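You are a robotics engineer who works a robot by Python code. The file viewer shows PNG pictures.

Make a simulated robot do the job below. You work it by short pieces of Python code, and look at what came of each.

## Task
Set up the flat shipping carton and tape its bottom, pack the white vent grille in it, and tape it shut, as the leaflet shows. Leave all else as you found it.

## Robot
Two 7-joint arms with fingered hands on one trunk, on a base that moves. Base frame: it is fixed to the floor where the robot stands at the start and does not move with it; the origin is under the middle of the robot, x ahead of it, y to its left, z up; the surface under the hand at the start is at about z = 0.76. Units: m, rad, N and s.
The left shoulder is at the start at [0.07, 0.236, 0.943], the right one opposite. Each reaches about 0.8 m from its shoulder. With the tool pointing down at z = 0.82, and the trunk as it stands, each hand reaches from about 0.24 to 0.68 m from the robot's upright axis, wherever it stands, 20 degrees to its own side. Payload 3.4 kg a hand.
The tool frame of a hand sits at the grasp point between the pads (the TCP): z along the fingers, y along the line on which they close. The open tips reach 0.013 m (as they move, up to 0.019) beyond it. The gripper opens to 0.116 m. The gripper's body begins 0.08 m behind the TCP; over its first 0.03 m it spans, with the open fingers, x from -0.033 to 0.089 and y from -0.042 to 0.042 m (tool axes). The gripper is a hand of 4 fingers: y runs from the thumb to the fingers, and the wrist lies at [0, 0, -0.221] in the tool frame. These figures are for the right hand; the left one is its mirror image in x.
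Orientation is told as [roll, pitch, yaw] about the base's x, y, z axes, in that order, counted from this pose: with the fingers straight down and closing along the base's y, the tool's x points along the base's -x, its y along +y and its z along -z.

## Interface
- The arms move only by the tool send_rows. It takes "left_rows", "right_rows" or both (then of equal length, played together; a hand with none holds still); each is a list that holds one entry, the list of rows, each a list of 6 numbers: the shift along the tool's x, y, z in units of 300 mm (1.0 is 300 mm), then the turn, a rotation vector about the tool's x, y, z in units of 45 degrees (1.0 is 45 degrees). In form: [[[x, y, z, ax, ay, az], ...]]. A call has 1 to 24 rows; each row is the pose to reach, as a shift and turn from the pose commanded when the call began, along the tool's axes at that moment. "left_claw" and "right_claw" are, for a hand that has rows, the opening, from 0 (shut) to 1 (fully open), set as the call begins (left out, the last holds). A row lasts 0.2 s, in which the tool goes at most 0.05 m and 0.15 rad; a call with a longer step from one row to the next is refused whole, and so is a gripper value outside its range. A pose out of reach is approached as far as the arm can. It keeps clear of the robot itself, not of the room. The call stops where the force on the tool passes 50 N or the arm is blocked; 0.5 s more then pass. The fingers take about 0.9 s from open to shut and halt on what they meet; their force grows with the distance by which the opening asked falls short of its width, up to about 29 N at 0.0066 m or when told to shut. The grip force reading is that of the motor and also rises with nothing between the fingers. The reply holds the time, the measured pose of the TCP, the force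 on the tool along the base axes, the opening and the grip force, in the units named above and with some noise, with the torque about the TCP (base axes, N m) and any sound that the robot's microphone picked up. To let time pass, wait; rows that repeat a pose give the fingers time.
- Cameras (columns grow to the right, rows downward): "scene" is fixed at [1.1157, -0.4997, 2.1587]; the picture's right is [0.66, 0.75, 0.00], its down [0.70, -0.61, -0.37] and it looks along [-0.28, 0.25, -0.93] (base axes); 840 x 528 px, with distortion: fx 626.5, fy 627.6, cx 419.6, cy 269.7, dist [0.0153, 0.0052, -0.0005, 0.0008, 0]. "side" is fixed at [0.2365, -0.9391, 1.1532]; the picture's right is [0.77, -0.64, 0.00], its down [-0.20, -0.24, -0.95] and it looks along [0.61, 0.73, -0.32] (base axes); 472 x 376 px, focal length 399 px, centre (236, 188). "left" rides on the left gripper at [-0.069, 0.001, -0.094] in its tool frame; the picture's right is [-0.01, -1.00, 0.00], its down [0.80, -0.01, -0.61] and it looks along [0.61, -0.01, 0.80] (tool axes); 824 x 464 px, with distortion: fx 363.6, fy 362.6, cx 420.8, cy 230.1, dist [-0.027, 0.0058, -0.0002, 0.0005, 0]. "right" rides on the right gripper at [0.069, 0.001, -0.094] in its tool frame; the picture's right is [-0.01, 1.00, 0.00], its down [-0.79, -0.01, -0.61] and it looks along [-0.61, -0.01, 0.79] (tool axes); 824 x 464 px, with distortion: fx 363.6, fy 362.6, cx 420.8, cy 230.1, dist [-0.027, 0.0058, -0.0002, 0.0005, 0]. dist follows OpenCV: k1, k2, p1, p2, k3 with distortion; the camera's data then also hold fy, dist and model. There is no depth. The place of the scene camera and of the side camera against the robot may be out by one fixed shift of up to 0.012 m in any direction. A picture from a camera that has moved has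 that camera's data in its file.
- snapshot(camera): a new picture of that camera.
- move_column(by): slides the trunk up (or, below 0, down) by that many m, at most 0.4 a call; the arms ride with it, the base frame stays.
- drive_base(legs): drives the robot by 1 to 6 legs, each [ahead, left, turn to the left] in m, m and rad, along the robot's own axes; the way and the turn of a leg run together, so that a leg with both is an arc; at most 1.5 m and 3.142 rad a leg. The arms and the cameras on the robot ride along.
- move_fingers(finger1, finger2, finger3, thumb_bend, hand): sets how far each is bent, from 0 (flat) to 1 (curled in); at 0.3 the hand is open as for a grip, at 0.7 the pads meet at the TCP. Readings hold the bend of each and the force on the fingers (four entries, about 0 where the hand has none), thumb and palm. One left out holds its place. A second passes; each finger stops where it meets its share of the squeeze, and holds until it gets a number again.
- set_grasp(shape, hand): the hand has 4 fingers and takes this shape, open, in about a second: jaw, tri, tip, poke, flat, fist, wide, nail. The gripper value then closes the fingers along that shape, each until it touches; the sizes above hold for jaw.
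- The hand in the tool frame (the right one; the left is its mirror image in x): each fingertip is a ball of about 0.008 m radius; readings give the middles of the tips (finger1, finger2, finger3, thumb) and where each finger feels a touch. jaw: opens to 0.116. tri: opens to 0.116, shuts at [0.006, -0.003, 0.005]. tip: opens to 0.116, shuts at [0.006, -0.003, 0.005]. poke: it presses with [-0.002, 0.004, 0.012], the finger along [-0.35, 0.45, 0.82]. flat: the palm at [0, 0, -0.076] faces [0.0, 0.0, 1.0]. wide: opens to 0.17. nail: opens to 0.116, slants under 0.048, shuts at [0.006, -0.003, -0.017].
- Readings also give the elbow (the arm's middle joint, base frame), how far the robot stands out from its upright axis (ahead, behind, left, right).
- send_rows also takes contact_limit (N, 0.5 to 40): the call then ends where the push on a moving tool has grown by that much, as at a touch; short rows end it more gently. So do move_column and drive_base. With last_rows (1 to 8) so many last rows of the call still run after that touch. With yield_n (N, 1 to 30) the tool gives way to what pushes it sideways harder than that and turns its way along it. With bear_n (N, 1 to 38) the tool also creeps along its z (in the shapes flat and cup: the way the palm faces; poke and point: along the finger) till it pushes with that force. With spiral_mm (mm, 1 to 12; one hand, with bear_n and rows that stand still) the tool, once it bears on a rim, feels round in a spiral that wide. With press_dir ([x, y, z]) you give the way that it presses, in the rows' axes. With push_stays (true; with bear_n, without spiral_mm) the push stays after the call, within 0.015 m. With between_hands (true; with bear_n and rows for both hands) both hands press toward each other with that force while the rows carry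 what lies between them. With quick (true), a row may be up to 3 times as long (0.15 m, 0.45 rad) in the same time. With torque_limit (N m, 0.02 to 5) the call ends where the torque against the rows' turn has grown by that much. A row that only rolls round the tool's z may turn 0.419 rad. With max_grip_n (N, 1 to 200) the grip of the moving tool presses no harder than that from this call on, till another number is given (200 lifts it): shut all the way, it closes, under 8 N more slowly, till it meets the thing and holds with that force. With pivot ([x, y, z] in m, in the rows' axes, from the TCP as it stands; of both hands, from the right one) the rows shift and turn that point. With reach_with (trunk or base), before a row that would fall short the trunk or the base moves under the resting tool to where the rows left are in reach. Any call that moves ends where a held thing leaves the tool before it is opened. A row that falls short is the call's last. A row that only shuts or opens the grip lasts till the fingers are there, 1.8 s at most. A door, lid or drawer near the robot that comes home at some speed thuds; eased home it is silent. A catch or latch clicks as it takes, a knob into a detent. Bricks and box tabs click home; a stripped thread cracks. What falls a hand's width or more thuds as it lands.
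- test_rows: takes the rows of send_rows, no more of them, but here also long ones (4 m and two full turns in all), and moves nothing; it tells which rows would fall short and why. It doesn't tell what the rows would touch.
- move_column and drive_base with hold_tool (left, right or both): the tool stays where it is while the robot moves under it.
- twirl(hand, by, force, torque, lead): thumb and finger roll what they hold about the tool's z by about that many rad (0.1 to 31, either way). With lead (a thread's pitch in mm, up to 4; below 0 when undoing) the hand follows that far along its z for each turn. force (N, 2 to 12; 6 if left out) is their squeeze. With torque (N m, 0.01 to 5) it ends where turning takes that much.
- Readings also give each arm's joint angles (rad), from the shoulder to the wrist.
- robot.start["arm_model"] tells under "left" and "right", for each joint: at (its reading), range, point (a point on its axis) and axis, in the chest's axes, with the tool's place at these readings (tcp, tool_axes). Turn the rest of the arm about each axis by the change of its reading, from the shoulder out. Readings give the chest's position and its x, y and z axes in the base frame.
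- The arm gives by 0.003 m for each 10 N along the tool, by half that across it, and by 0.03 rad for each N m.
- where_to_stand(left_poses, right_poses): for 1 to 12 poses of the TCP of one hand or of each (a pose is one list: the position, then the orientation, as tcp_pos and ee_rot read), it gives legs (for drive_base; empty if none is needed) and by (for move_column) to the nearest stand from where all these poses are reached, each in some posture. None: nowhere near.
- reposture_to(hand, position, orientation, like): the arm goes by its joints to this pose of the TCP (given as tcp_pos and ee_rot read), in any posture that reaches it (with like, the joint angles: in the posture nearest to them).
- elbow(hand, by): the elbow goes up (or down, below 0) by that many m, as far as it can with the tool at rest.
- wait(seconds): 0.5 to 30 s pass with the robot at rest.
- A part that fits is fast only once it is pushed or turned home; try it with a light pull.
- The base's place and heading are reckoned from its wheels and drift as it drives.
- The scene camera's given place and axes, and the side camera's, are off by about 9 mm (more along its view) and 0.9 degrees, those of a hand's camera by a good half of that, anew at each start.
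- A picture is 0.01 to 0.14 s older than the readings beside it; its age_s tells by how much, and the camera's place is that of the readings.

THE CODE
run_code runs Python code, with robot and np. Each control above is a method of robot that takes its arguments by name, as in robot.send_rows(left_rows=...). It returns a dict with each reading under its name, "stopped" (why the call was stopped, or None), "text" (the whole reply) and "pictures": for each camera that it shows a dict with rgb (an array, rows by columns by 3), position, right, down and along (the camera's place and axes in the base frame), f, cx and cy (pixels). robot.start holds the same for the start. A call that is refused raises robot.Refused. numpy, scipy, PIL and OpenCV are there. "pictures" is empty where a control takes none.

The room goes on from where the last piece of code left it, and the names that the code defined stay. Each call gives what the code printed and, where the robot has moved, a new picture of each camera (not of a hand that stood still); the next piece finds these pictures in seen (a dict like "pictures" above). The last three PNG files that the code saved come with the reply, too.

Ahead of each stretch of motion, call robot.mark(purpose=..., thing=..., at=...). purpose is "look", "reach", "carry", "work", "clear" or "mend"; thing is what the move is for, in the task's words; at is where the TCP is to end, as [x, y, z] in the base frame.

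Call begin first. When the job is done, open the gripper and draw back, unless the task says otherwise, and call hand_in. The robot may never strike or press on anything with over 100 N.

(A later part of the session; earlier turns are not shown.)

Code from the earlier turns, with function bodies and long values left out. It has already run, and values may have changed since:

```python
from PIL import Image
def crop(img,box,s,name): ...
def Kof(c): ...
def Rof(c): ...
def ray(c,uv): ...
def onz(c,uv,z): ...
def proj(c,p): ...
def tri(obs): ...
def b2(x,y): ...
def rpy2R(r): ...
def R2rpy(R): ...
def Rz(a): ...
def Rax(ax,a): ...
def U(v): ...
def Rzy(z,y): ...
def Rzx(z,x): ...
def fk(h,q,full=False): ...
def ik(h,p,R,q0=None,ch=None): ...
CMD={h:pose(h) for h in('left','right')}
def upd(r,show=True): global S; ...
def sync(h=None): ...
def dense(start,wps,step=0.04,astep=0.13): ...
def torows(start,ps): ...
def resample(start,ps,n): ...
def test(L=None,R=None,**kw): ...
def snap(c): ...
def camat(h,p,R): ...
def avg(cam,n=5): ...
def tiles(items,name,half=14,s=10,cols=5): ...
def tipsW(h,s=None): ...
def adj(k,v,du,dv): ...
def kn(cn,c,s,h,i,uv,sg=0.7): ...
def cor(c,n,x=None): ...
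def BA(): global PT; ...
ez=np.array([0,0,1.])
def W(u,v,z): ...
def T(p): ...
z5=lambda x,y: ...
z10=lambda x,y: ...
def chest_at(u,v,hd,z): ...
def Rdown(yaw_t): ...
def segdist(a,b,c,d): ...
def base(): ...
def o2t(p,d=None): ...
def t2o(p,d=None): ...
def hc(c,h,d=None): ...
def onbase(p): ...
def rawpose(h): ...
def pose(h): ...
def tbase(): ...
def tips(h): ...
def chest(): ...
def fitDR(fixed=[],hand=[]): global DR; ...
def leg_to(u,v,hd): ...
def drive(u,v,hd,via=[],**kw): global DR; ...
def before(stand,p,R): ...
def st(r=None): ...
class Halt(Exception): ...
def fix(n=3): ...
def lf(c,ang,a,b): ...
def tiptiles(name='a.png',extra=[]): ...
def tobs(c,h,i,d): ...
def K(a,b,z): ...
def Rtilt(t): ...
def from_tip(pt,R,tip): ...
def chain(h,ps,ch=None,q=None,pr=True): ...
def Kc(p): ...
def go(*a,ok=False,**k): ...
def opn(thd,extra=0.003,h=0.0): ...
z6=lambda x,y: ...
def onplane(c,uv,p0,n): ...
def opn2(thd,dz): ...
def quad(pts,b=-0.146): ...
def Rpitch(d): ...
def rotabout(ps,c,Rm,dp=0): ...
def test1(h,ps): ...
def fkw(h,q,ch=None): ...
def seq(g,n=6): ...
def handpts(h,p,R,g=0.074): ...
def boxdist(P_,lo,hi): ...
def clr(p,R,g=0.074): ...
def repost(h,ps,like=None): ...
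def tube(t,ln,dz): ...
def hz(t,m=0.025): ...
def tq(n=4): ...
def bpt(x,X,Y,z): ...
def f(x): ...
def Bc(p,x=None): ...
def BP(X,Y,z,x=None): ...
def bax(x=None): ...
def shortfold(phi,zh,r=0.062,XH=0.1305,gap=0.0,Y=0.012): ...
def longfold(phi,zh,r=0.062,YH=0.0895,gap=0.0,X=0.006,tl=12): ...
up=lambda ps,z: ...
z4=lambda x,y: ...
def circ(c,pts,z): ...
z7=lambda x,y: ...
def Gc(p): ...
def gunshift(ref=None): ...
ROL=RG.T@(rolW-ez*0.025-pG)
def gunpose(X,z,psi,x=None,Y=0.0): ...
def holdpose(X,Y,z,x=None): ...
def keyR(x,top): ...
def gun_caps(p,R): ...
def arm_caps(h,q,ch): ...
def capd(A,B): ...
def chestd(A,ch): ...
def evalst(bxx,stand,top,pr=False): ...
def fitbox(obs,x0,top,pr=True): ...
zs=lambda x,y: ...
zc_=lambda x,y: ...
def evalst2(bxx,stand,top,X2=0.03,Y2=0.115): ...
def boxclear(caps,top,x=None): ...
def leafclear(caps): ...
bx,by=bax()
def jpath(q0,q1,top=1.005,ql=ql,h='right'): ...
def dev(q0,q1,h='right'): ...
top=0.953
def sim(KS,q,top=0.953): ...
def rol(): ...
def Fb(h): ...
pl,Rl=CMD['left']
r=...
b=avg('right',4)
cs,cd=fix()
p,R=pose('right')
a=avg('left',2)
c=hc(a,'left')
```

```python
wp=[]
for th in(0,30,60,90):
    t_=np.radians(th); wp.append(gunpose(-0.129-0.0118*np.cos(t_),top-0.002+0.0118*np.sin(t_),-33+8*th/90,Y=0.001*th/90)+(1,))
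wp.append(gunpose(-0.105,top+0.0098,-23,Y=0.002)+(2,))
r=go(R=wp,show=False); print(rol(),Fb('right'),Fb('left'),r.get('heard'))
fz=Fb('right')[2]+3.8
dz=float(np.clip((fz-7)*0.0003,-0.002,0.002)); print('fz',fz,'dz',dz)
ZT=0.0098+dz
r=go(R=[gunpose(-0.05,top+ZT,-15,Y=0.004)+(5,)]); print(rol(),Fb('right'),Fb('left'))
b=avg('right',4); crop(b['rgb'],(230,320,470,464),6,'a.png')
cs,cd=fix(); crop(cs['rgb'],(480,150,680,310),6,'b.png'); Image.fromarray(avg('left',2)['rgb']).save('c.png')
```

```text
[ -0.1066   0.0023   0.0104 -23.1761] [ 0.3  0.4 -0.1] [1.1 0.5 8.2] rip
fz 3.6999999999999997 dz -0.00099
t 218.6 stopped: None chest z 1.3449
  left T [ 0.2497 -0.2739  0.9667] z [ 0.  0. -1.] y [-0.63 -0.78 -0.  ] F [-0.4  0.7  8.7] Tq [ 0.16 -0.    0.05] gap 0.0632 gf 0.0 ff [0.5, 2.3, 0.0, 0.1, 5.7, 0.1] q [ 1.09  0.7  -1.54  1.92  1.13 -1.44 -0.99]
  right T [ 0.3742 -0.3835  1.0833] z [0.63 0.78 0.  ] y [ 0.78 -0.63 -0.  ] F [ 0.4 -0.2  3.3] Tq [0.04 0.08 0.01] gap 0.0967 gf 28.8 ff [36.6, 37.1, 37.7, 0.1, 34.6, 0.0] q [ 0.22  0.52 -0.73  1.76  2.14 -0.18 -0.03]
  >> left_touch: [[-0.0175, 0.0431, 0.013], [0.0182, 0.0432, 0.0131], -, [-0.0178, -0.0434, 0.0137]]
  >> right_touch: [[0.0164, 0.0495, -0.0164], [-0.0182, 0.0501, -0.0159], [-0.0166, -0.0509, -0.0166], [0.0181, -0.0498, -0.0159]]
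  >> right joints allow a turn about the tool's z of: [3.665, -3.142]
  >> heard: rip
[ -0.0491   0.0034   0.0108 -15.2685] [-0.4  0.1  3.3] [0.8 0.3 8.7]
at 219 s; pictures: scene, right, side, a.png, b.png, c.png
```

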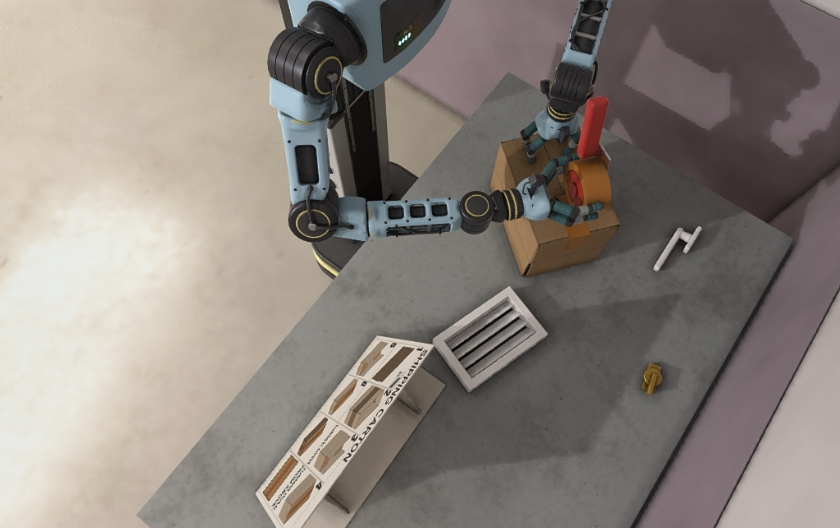

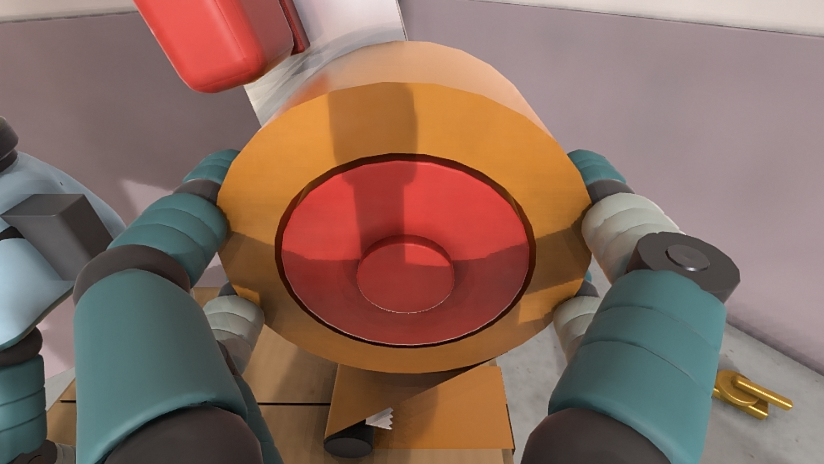

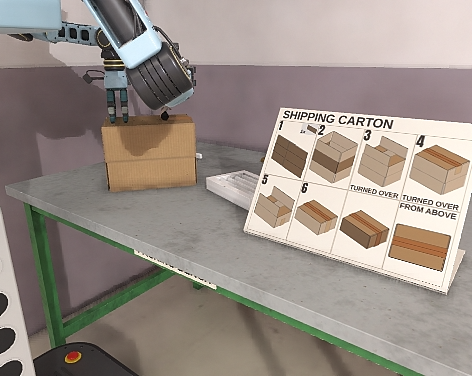

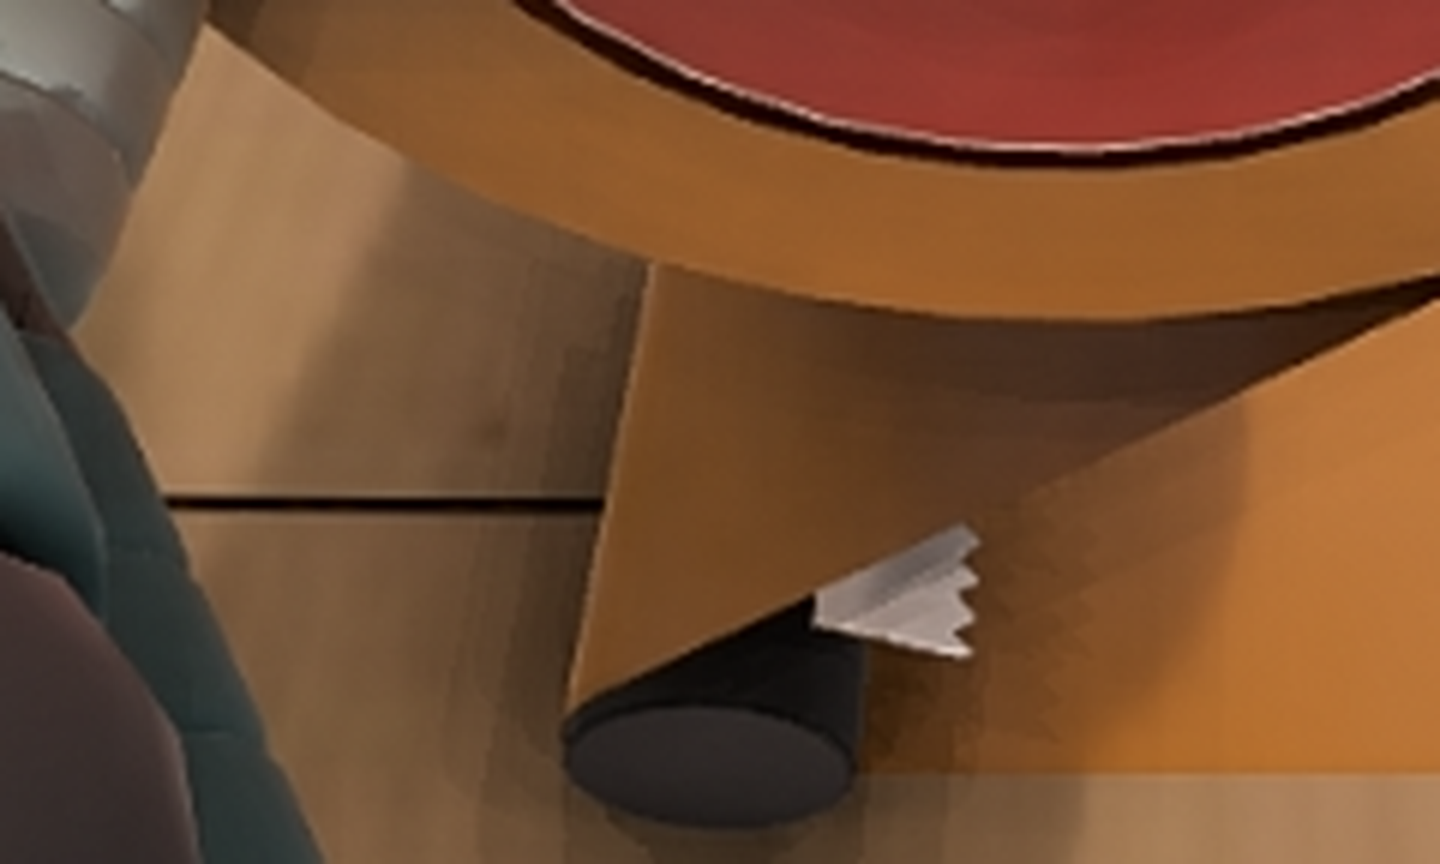

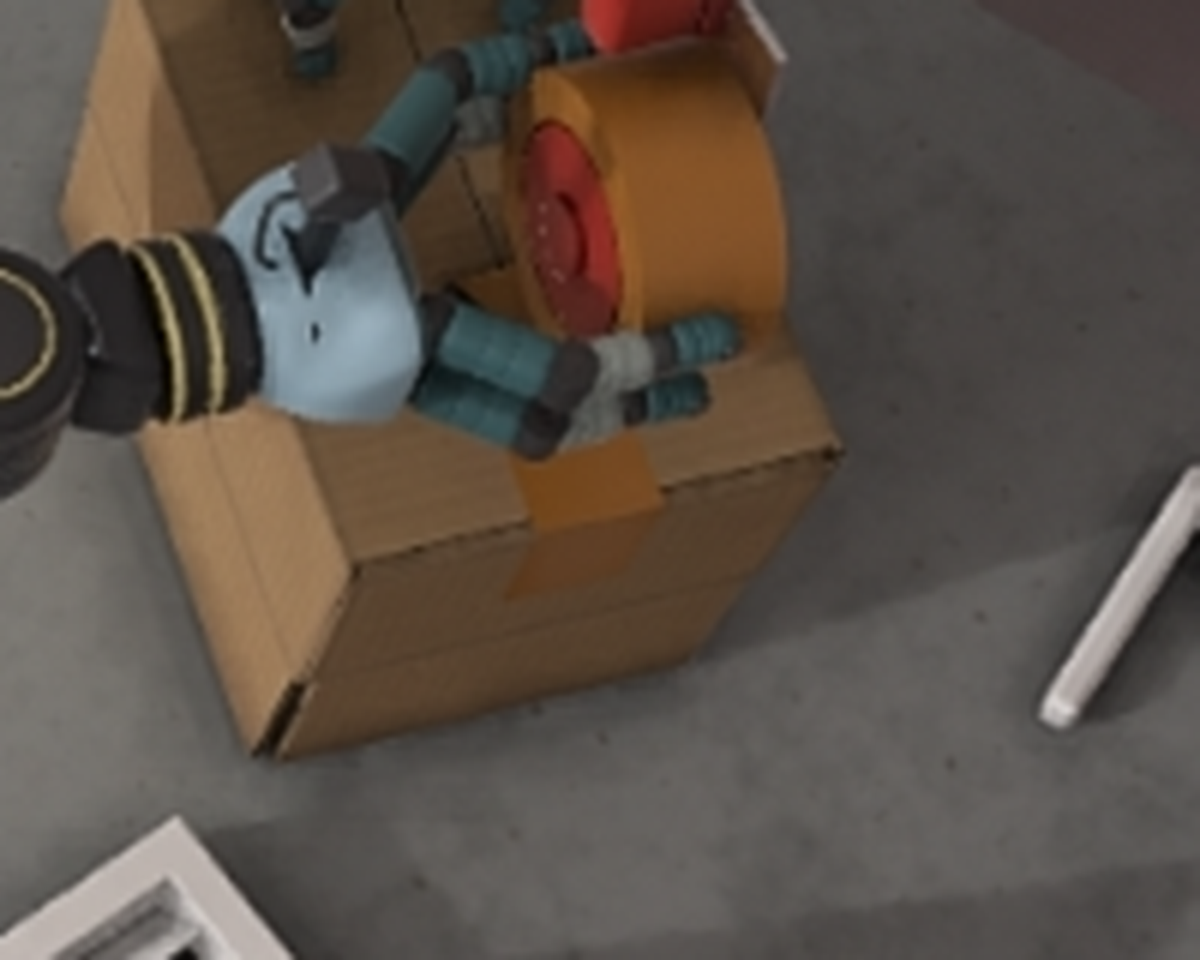

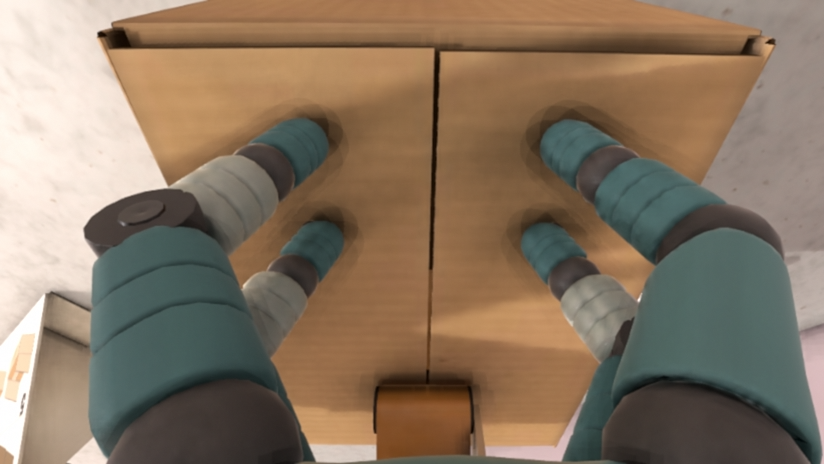

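```python
h2=holdpose(0.03,0.114,0.9635)
robot.mark(purpose='work',thing='steady the carton',at=[float(x) for x in t2o(h2[0])])
t=test(L=[holdpose(0.085,0.005,0.985),holdpose(0.06,0.07,0.992),holdpose(0.032,0.112,0.982),h2])
assert 'every row' in t['text']
r=go(L=[holdpose(0.085,0.004,0.983)+(1,),holdpose(0.06,0.07,0.990)+(2,),holdpose(0.032,0.112,0.980)+(2,),holdpose(0.03,0.114,0.968)+(1,),h2+(1,)])
print(rol(),Fb('right'),Fb('left'),[Bc(t).round(4) for t in tips('left')])
KS2=[(-0.04,ZT,0),(-0.03,ZT,15),(-0.01,ZT,28),(0.04,ZT,38),(0.125,ZT,48),(0.141,-0.005,52),(0.141,-0.05,60),(0.20,-0.05,40)]
rows=torows(CMD['right'],[gunpose(X,top+z,ps,Y=0.005) for X,z,ps in KS2]); print(robot.test_rows(right_rows=[rows])['text'])
```

```text
every row is in reach
left fingertips at the last pose, as now bent (base frame): [[0.798, 0.267, 0.958], [0.832, 0.251, 0.958], [0.866, 0.322, 0.958], [0.831, 0.338, 0.958]]
t 220.7 stopped: None chest z 1.3449
  left T [ 0.3646 -0.2228  0.9668] z [-0.   -0.01 -1.  ] y [-0.63 -0.78  0.01] F [-1.9  1.5  7.3] Tq [-0.2   0.17 -0.08] gap 0.062 gf 0.0 ff [3.7, 3.5, 0.0, 0.0, 0.1, 0.1] q [ 1.15  0.62 -1.46  1.46  1.25 -1.4  -1.41]
  right T [ 0.3726 -0.3831  1.0839] z [0.62 0.78 0.  ] y [ 0.78 -0.62 -0.  ] F [ 0.7 -0.7  2.7] Tq [0.08 0.09 0.04] gap 0.0966 gf 29.0 ff [36.6, 37.1, 37.8, 0.0, 34.6, 0.0] q [ 0.21  0.52 -0.73  1.76  2.14 -0.18 -0.04]
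  >> left_touch: [[-0.0187, 0.043, 0.0127], [0.018, 0.0426, 0.013], -, -]
  >> right_touch: [[0.017, 0.0487, -0.0154], [-0.0179, 0.05, -0.016], [-0.0175, -0.0514, -0.0173], [0.0186, -0.0507, -0.0162]]
  >> left joints allow a turn about the tool's z of: [1.571, -4.538]
[ -0.0478   0.0026   0.0114 -15.225 ] [-0.9 -0.1  2.7] [ 2.4 -0.   7.3] [array([0.0476, 0.0748, 0.9623]), array([0.0094, 0.0743, 0.9622]), array([0.0088, 0.1533, 0.9608]), array([0.0478, 0.1535, 0.9627])]
every row is in reach
right fingertips at the last pose, as now bent (base frame): [[0.57, 0.292, 1.053], [0.598, 0.279, 1.032], [0.541, 0.306, 0.941], [0.513, 0.319, 0.963]]
at 221 s; pictures: scene, left, side
```

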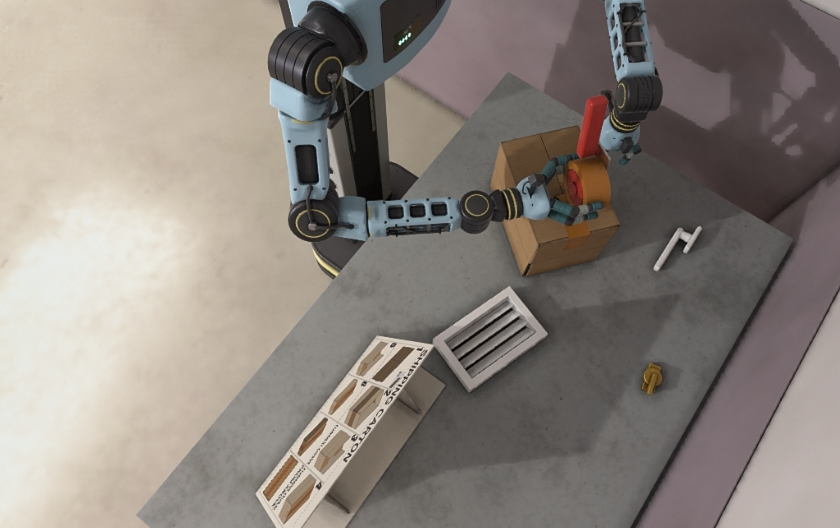

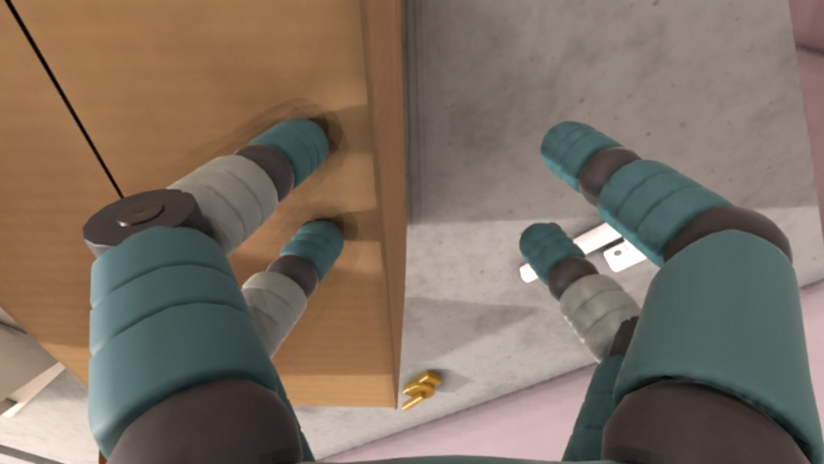

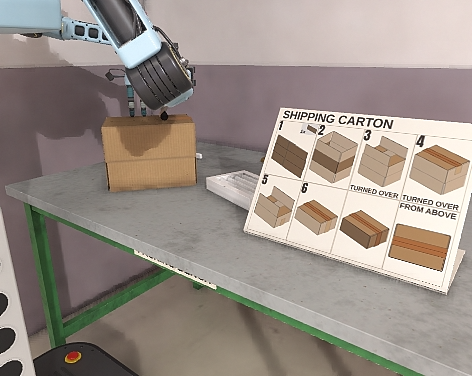

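```python
robot.mark(purpose='work',thing='tape the carton bottom',at=[float(x) for x in t2o(gunpose(0.122,top+ZT,47)[0])])
pl,Rl=CMD['left']
wp=[gunpose(-0.036,top+ZT,0,Y=0.0045)+(3,),gunpose(-0.018,top+ZT,15,Y=0.005)+(3,),gunpose(0.005,top+ZT,27,Y=0.005)+(3,),gunpose(0.05,top+ZT-0.0005,38,Y=0.005)+(4,),gunpose(0.122,top+ZT-0.001,47,Y=0.005)+(6,)]
r=go(L=[(pl-ez*0.0015,Rl,2),(pl-ez*0.0015,Rl,17)],R=wp)
print(rol(),Fb('right'),Fb('left'))
b=avg('right',4); crop(b['rgb'],(230,320,470,464),6,'a.png')
cs,cd=fix(); crop(cs['rgb'],(460,90,680,290),5,'b.png'); crop(cd['rgb'],(40,40,260,210),5,'c.png'); gunshift()
```

```text
t 225.1 stopped: None chest z 1.346
  left T [ 0.3643 -0.2232  0.9664] z [-0.   -0.01 -1.  ] y [-0.63 -0.77  0.01] F [-1.4  0.3 10.3] Tq [-0.33  0.33 -0.02] gap 0.0615 gf 0.2 ff [6.4, 3.6, 0.0, 0.0, 0.0, 0.1] q [ 1.14  0.62 -1.45  1.45  1.25 -1.39 -1.41]
  right T [ 0.1475 -0.1976  1.0473] z [0.63 0.77 0.  ] y [ 0.35 -0.29  0.89] F [-0.1  0.   1.3] Tq [-0.36 -0.55 -0.01] gap 0.0966 gf 28.8 ff [36.9, 37.6, 38.1, 0.0, 34.8, 0.1] q [ 0.15  0.27 -1.46  1.82  1.73  0.56 -1.08]
  >> left_touch: [[-0.0184, 0.0433, 0.0129], [0.0179, 0.0427, 0.0131], -, -]
  >> right_touch: [[0.0165, 0.0495, -0.0156], [-0.0176, 0.0503, -0.0165], [-0.0168, -0.0519, -0.0173], [0.018, -0.0501, -0.0164]]
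  >> left joints allow a turn about the tool's z of: [1.571, -4.538]
  >> right joints allow a turn about the tool's z of: [4.014, -2.618]
  >> heard: rip, rip, rip
[ 0.1196  0.0043  0.0125 48.1318] [ 0.1 -0.   1.3] [ 1.3 -0.6 10.3]
gun shift px [(0, 0, 0.78), (-1, 1, 0.65)]
at 225 s; pictures: scene, right, side, a.png, b.png, c.png
```

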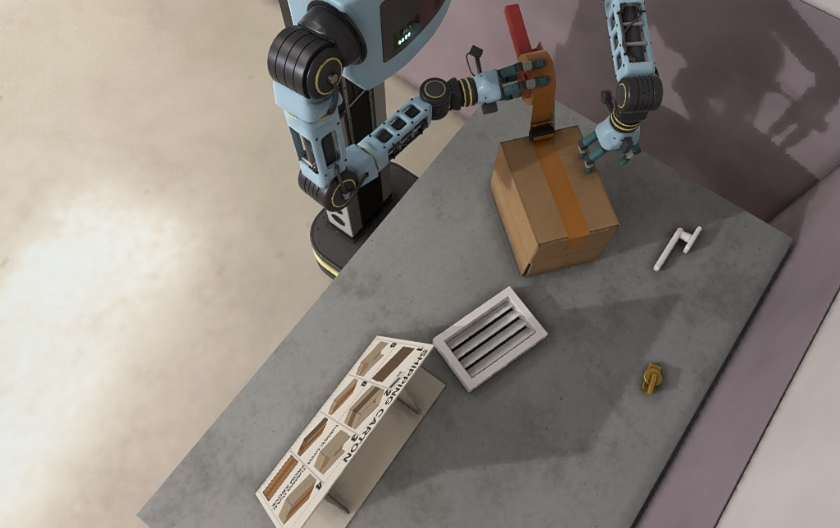

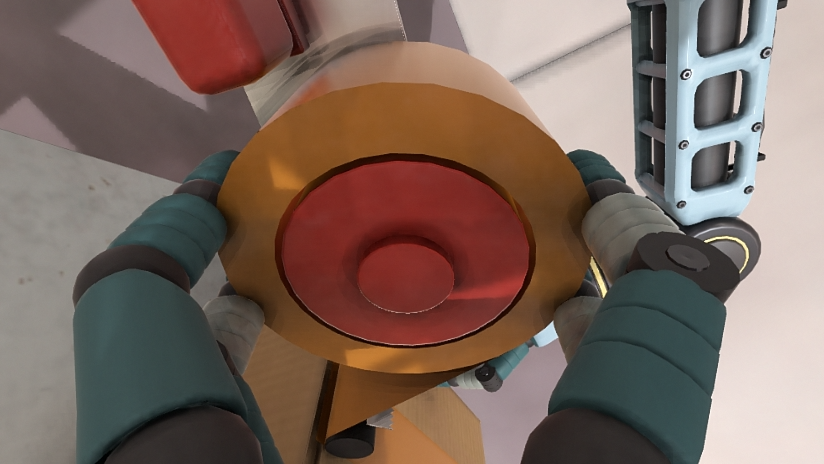

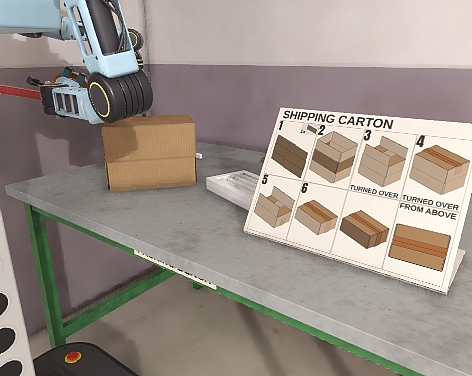

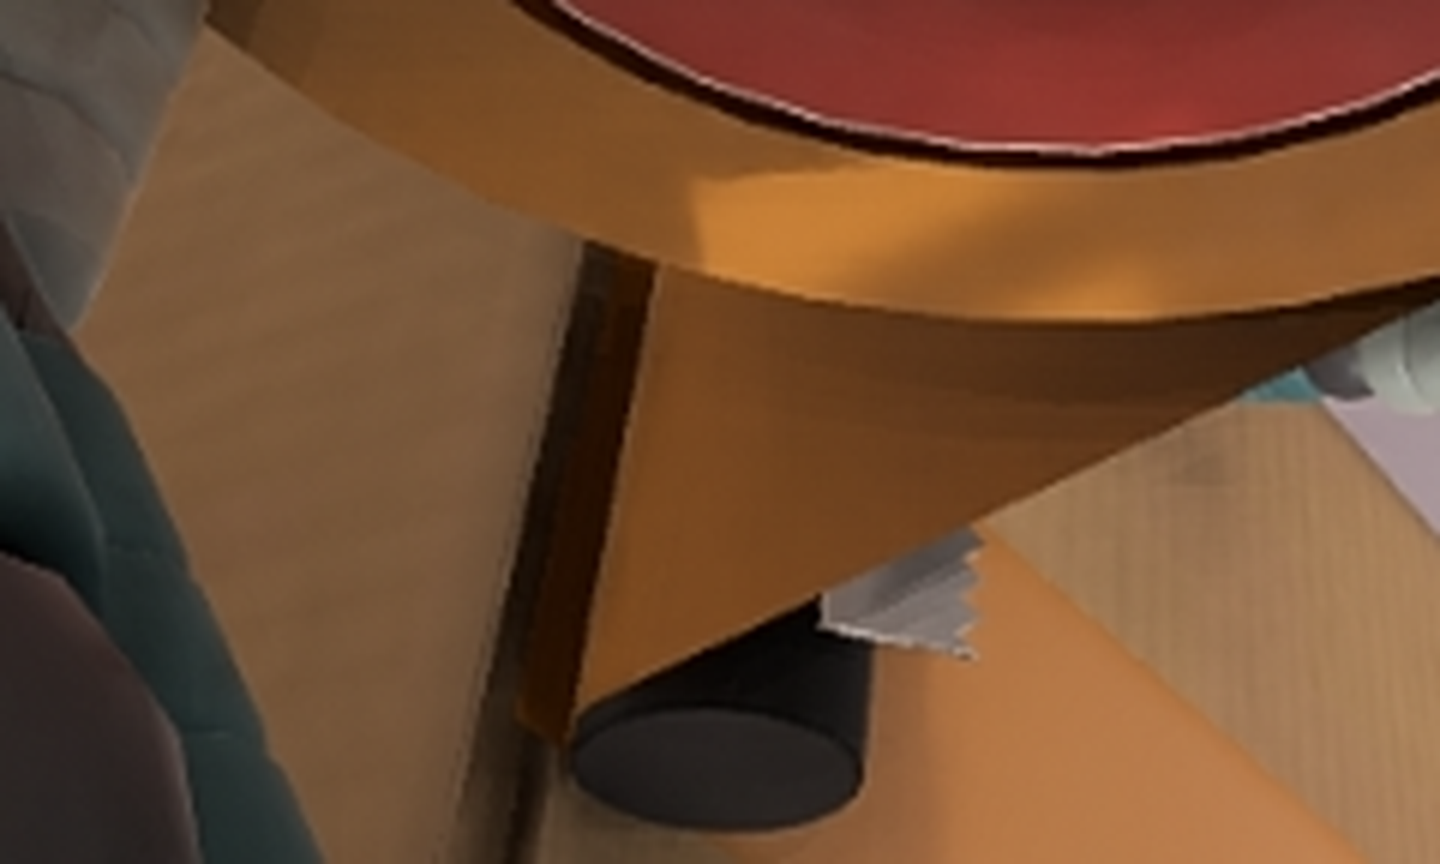

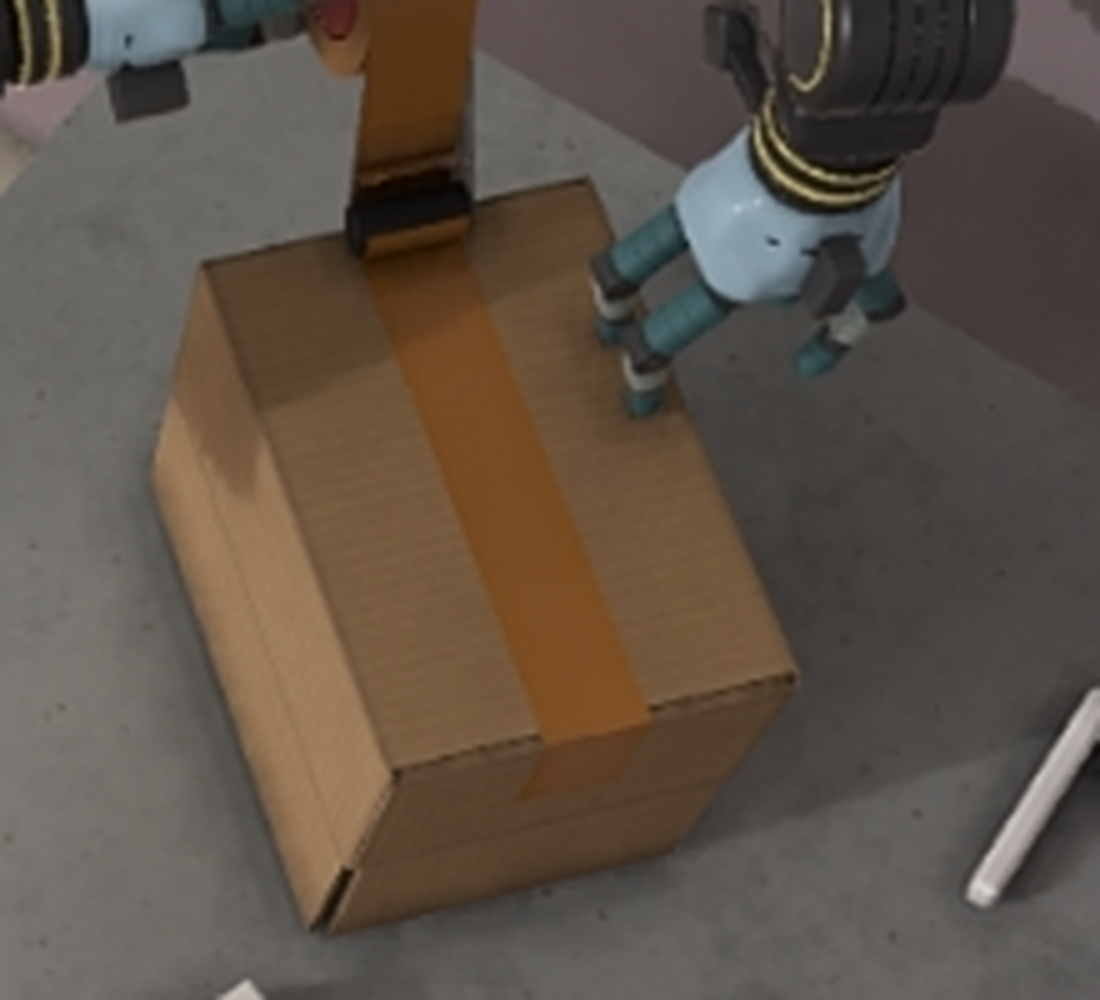

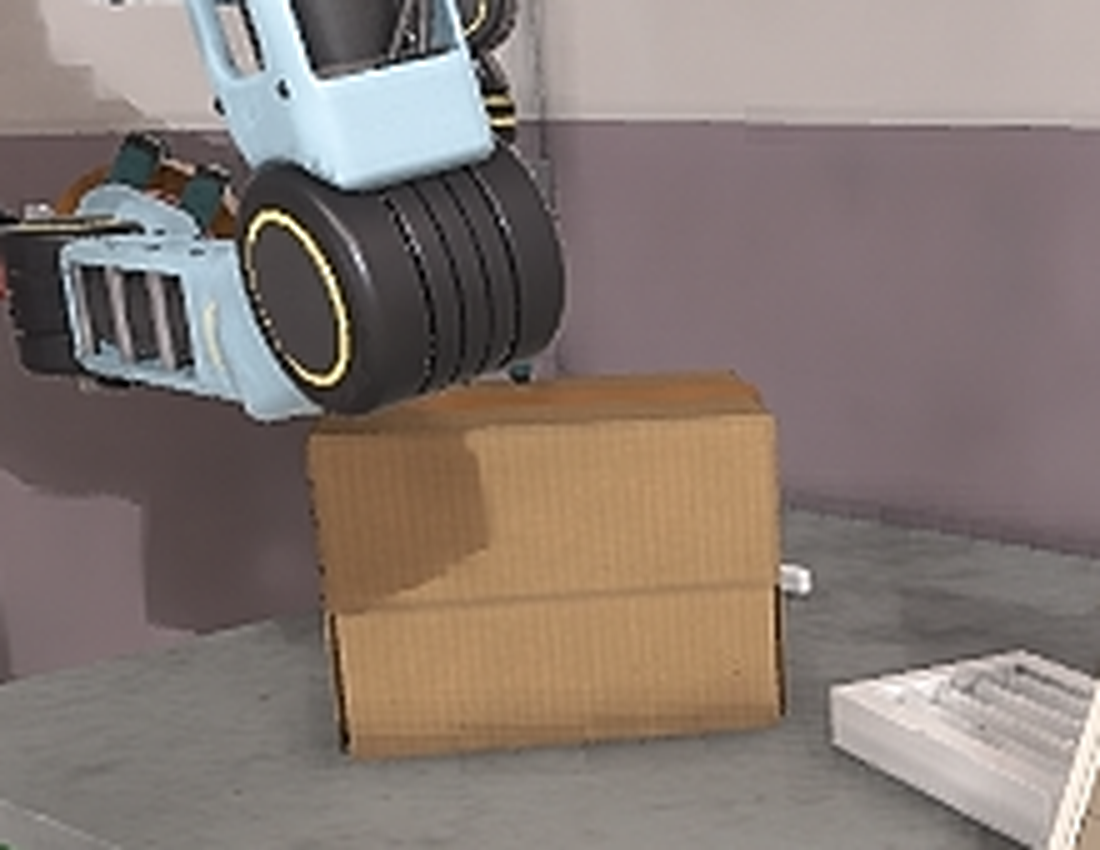

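```python
wp=[]
for th in(0,30,60,90):
    t_=np.radians(th); wp.append(gunpose(0.128+0.0118*np.sin(t_),top-0.002+0.0098*np.cos(t_),48+6*th/90,Y=0.005)+(1,))
wp.append(gunpose(0.1398,top-0.018,56,Y=0.005)+(2,))
r=go(R=wp,show=False); print(rol(),Fb('right'),Fb('left'),r.get('heard'))
fx=Fb('right')[0]; dx=float(np.clip((fx-4)*0.0006,-0.003,0.003)); XW=0.1398+dx; print('fx',fx,XW)
r=go(R=[gunpose(XW,top-0.05,60,Y=0.005)+(4,)]); print(rol(),Fb('right'),Fb('left'))
b=avg('right',4); crop(b['rgb'],(230,320,470,464),6,'a.png')
cs,cd=fix(); crop(cs['rgb'],(440,40,660,240),5,'b.png'); crop(cd['rgb'],(0,40,220,210),5,'c.png'); gunshift()
```

```text
[ 0.142   0.005  -0.0195 55.4637] [ 4.7  0.3 -3. ] [-2.2 -1.3 11.3] rip
fx 4.7 0.14022
t 228.4 stopped: None chest z 1.345
  left T [ 0.3652 -0.2218  0.9651] z [-0.   -0.01 -1.  ] y [-0.63 -0.78  0.01] F [ 2.1 -1.2 11.3] Tq [-0.35  0.31  0.11] gap 0.0617 gf 0.0 ff [6.6, 4.2, 0.0, 0.0, 0.0, 0.1] q [ 1.14  0.62 -1.45  1.45  1.25 -1.39 -1.41]
  right T [ 0.1182 -0.1739  0.9655] z [0.62 0.78 0.  ] y [ 0.21 -0.16  0.96] F [-4.   3.5 -3.2] Tq [0.07 0.21 0.02] gap 0.0965 gf 28.3 ff [35.6, 35.0, 39.0, 0.0, 36.0, 0.1] q [ 0.17  0.14 -1.61  1.44  1.4   0.7  -0.87]
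  >> left_touch: [[-0.0205, 0.0437, 0.0128], [0.0171, 0.0422, 0.0132], -, -]
  >> right_touch: [[0.017, 0.0483, -0.0157], [-0.0183, 0.0502, -0.0163], [-0.0172, -0.0513, -0.0169], [0.0184, -0.0501, -0.0162]]
  >> right joints allow a turn about the tool's z of: [3.84, -3.142]
  >> heard: rip
[ 0.1429  0.0052 -0.0493 59.5892] [ 5.3  0.2 -3.2] [-2.4  0.3 11.3]
gun shift px [(-3, -1, 0.58), (-3, 1, 0.78)]
at 228 s; pictures: scene, right, side, a.png, b.png, c.png
```

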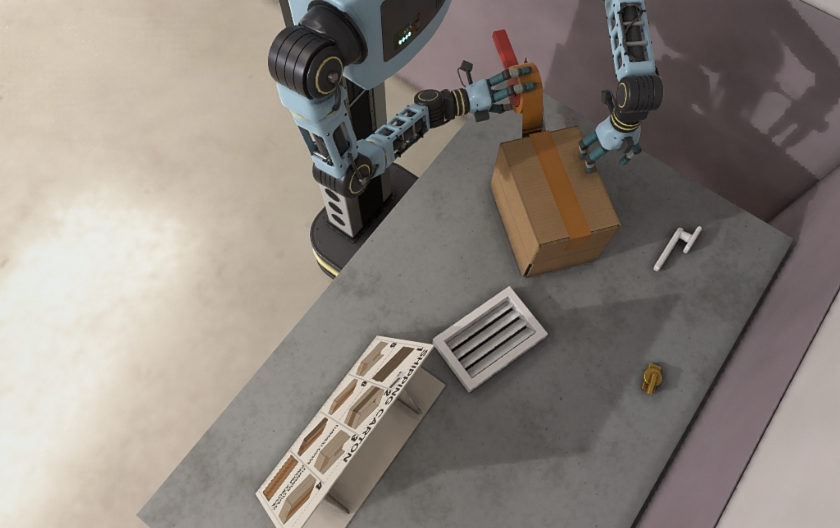

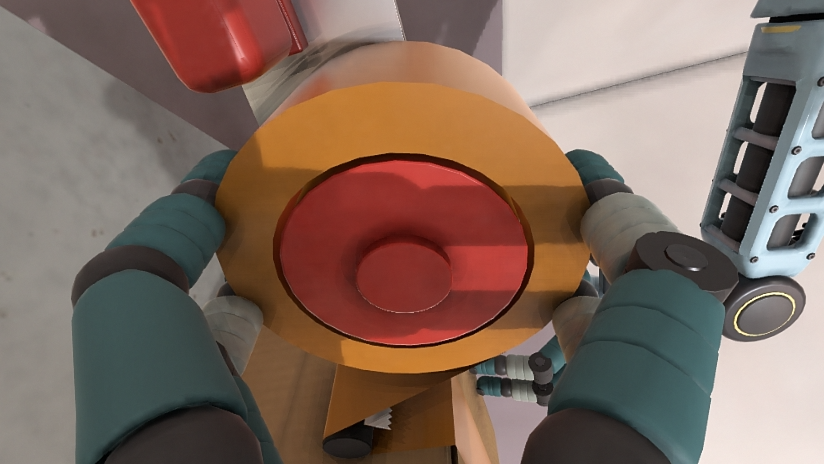

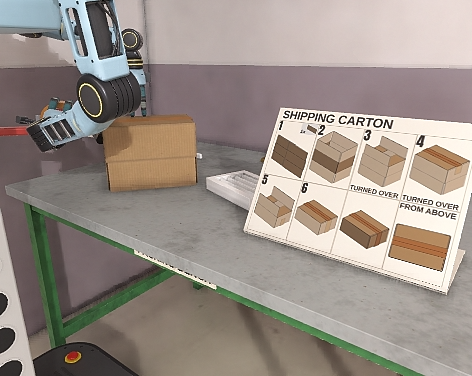

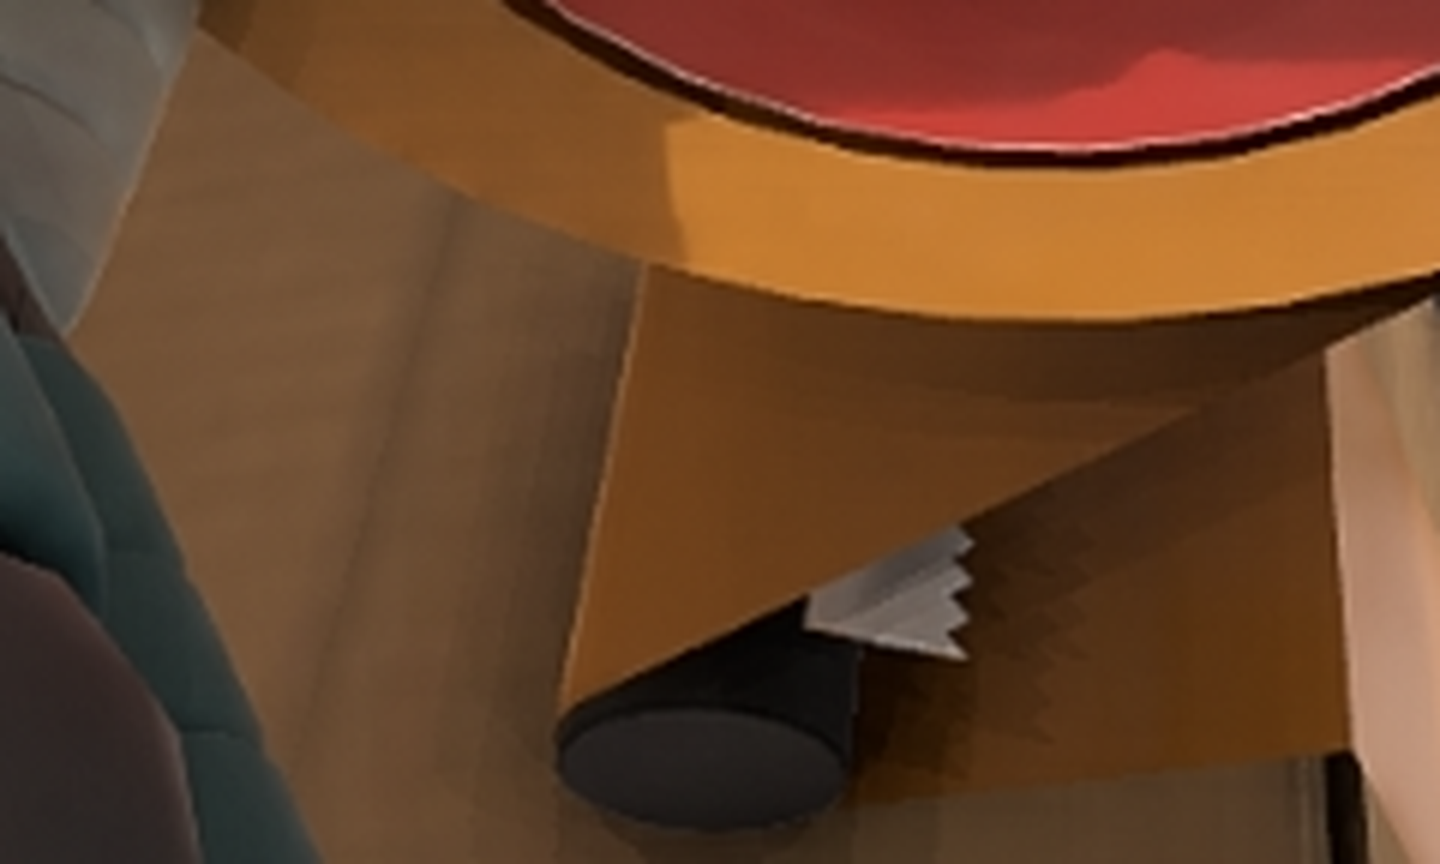

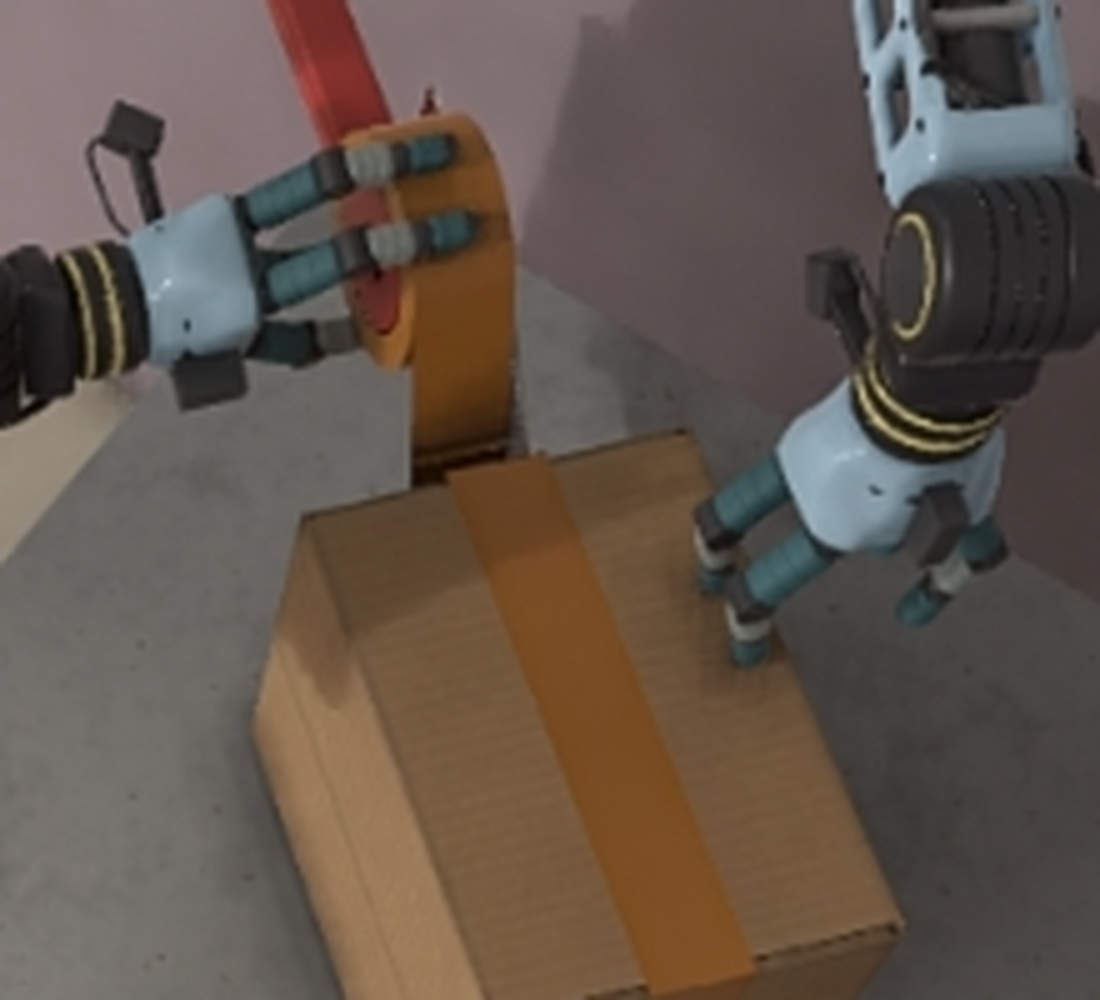

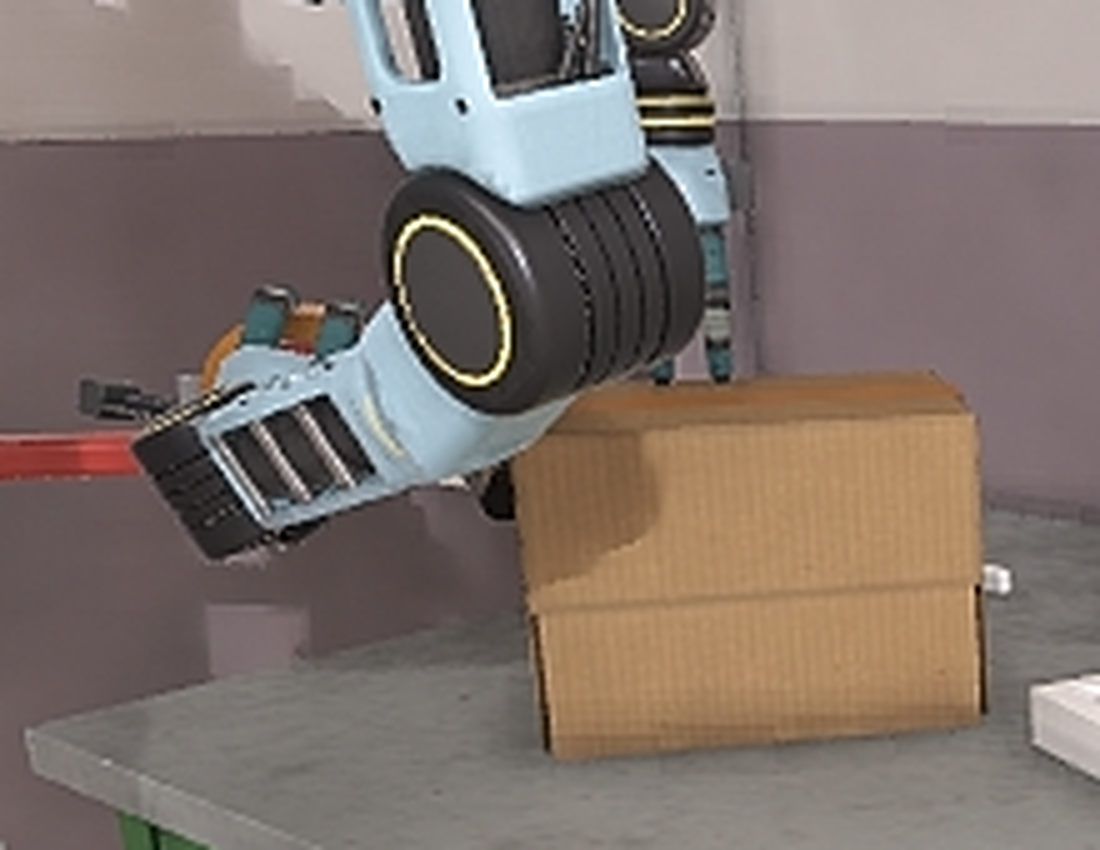

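```python
robot.mark(purpose='work',thing='cut the tape',at=[float(x) for x in t2o(gunpose(0.165,top-0.058,35,Y=0.005)[0])])
wp=[gunpose(XW+0.001,top-0.05,45,Y=0.005)+(2,),gunpose(0.15,top-0.054,36,Y=0.005)+(2,),gunpose(0.165,top-0.06,33,Y=0.005)+(2,)]
t=test(R=wp); assert 'every row' in t['text']
r=go(R=wp); print(rol(),Fb('right'),Fb('left'))
b=avg('right',4); crop(b['rgb'],(230,320,520,464),5,'a.png')
cs,cd=fix(); crop(cs['rgb'],(440,40,660,240),5,'b.png'); crop(cd['rgb'],(0,40,220,210),5,'c.png'); gunshift()
```

```text
every row is in reach
right fingertips at the last pose, as now bent (base frame): [[0.618, 0.27, 1.05], [0.645, 0.257, 1.026], [0.577, 0.289, 0.942], [0.552, 0.301, 0.968]]
t 231.4 stopped: None chest z 1.3454
  left T [ 0.3646 -0.2232  0.9659] z [-0.01 -0.01 -1.  ] y [-0.63 -0.78  0.01] F [-0.8 -1.  10.1] Tq [-0.27  0.42  0.03] gap 0.0618 gf 0.1 ff [10.4, 0.5, 0.0, 0.0, 0.0, 0.0] q [ 1.14  0.62 -1.45  1.45  1.26 -1.4  -1.41]
  right T [ 0.1311 -0.1853  0.998 ] z [0.63 0.78 0.  ] y [ 0.52 -0.42  0.74] F [ 0.9  0.6 -3.8] Tq [-0.04 -0.06 -0.05] gap 0.0965 gf 28.9 ff [35.4, 35.9, 39.1, 0.0, 35.3, 0.1] q [ 0.18  0.21 -1.56  1.61  1.52  0.65 -0.55]
  >> left_touch: [[-0.0191, 0.0428, 0.0129], [0.0177, 0.0433, 0.0129], -, -]
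  >> right_touch: [[0.0172, 0.0482, -0.0157], [-0.0173, 0.0499, -0.0156], [-0.0158, -0.0501, -0.0164], [0.0177, -0.0505, -0.0164]]
  >> right joints allow a turn about the tool's z of: [3.491, -2.443]
[ 0.1648  0.0038 -0.0583 32.9474] [-0.3  1.  -3.8] [-0.1 -1.3 10.1]
gun shift px [(-2, 0, 0.73), (-3, 2, 0.83)]
at 231 s; pictures: scene, right, side, a.png, b.png, c.png
```

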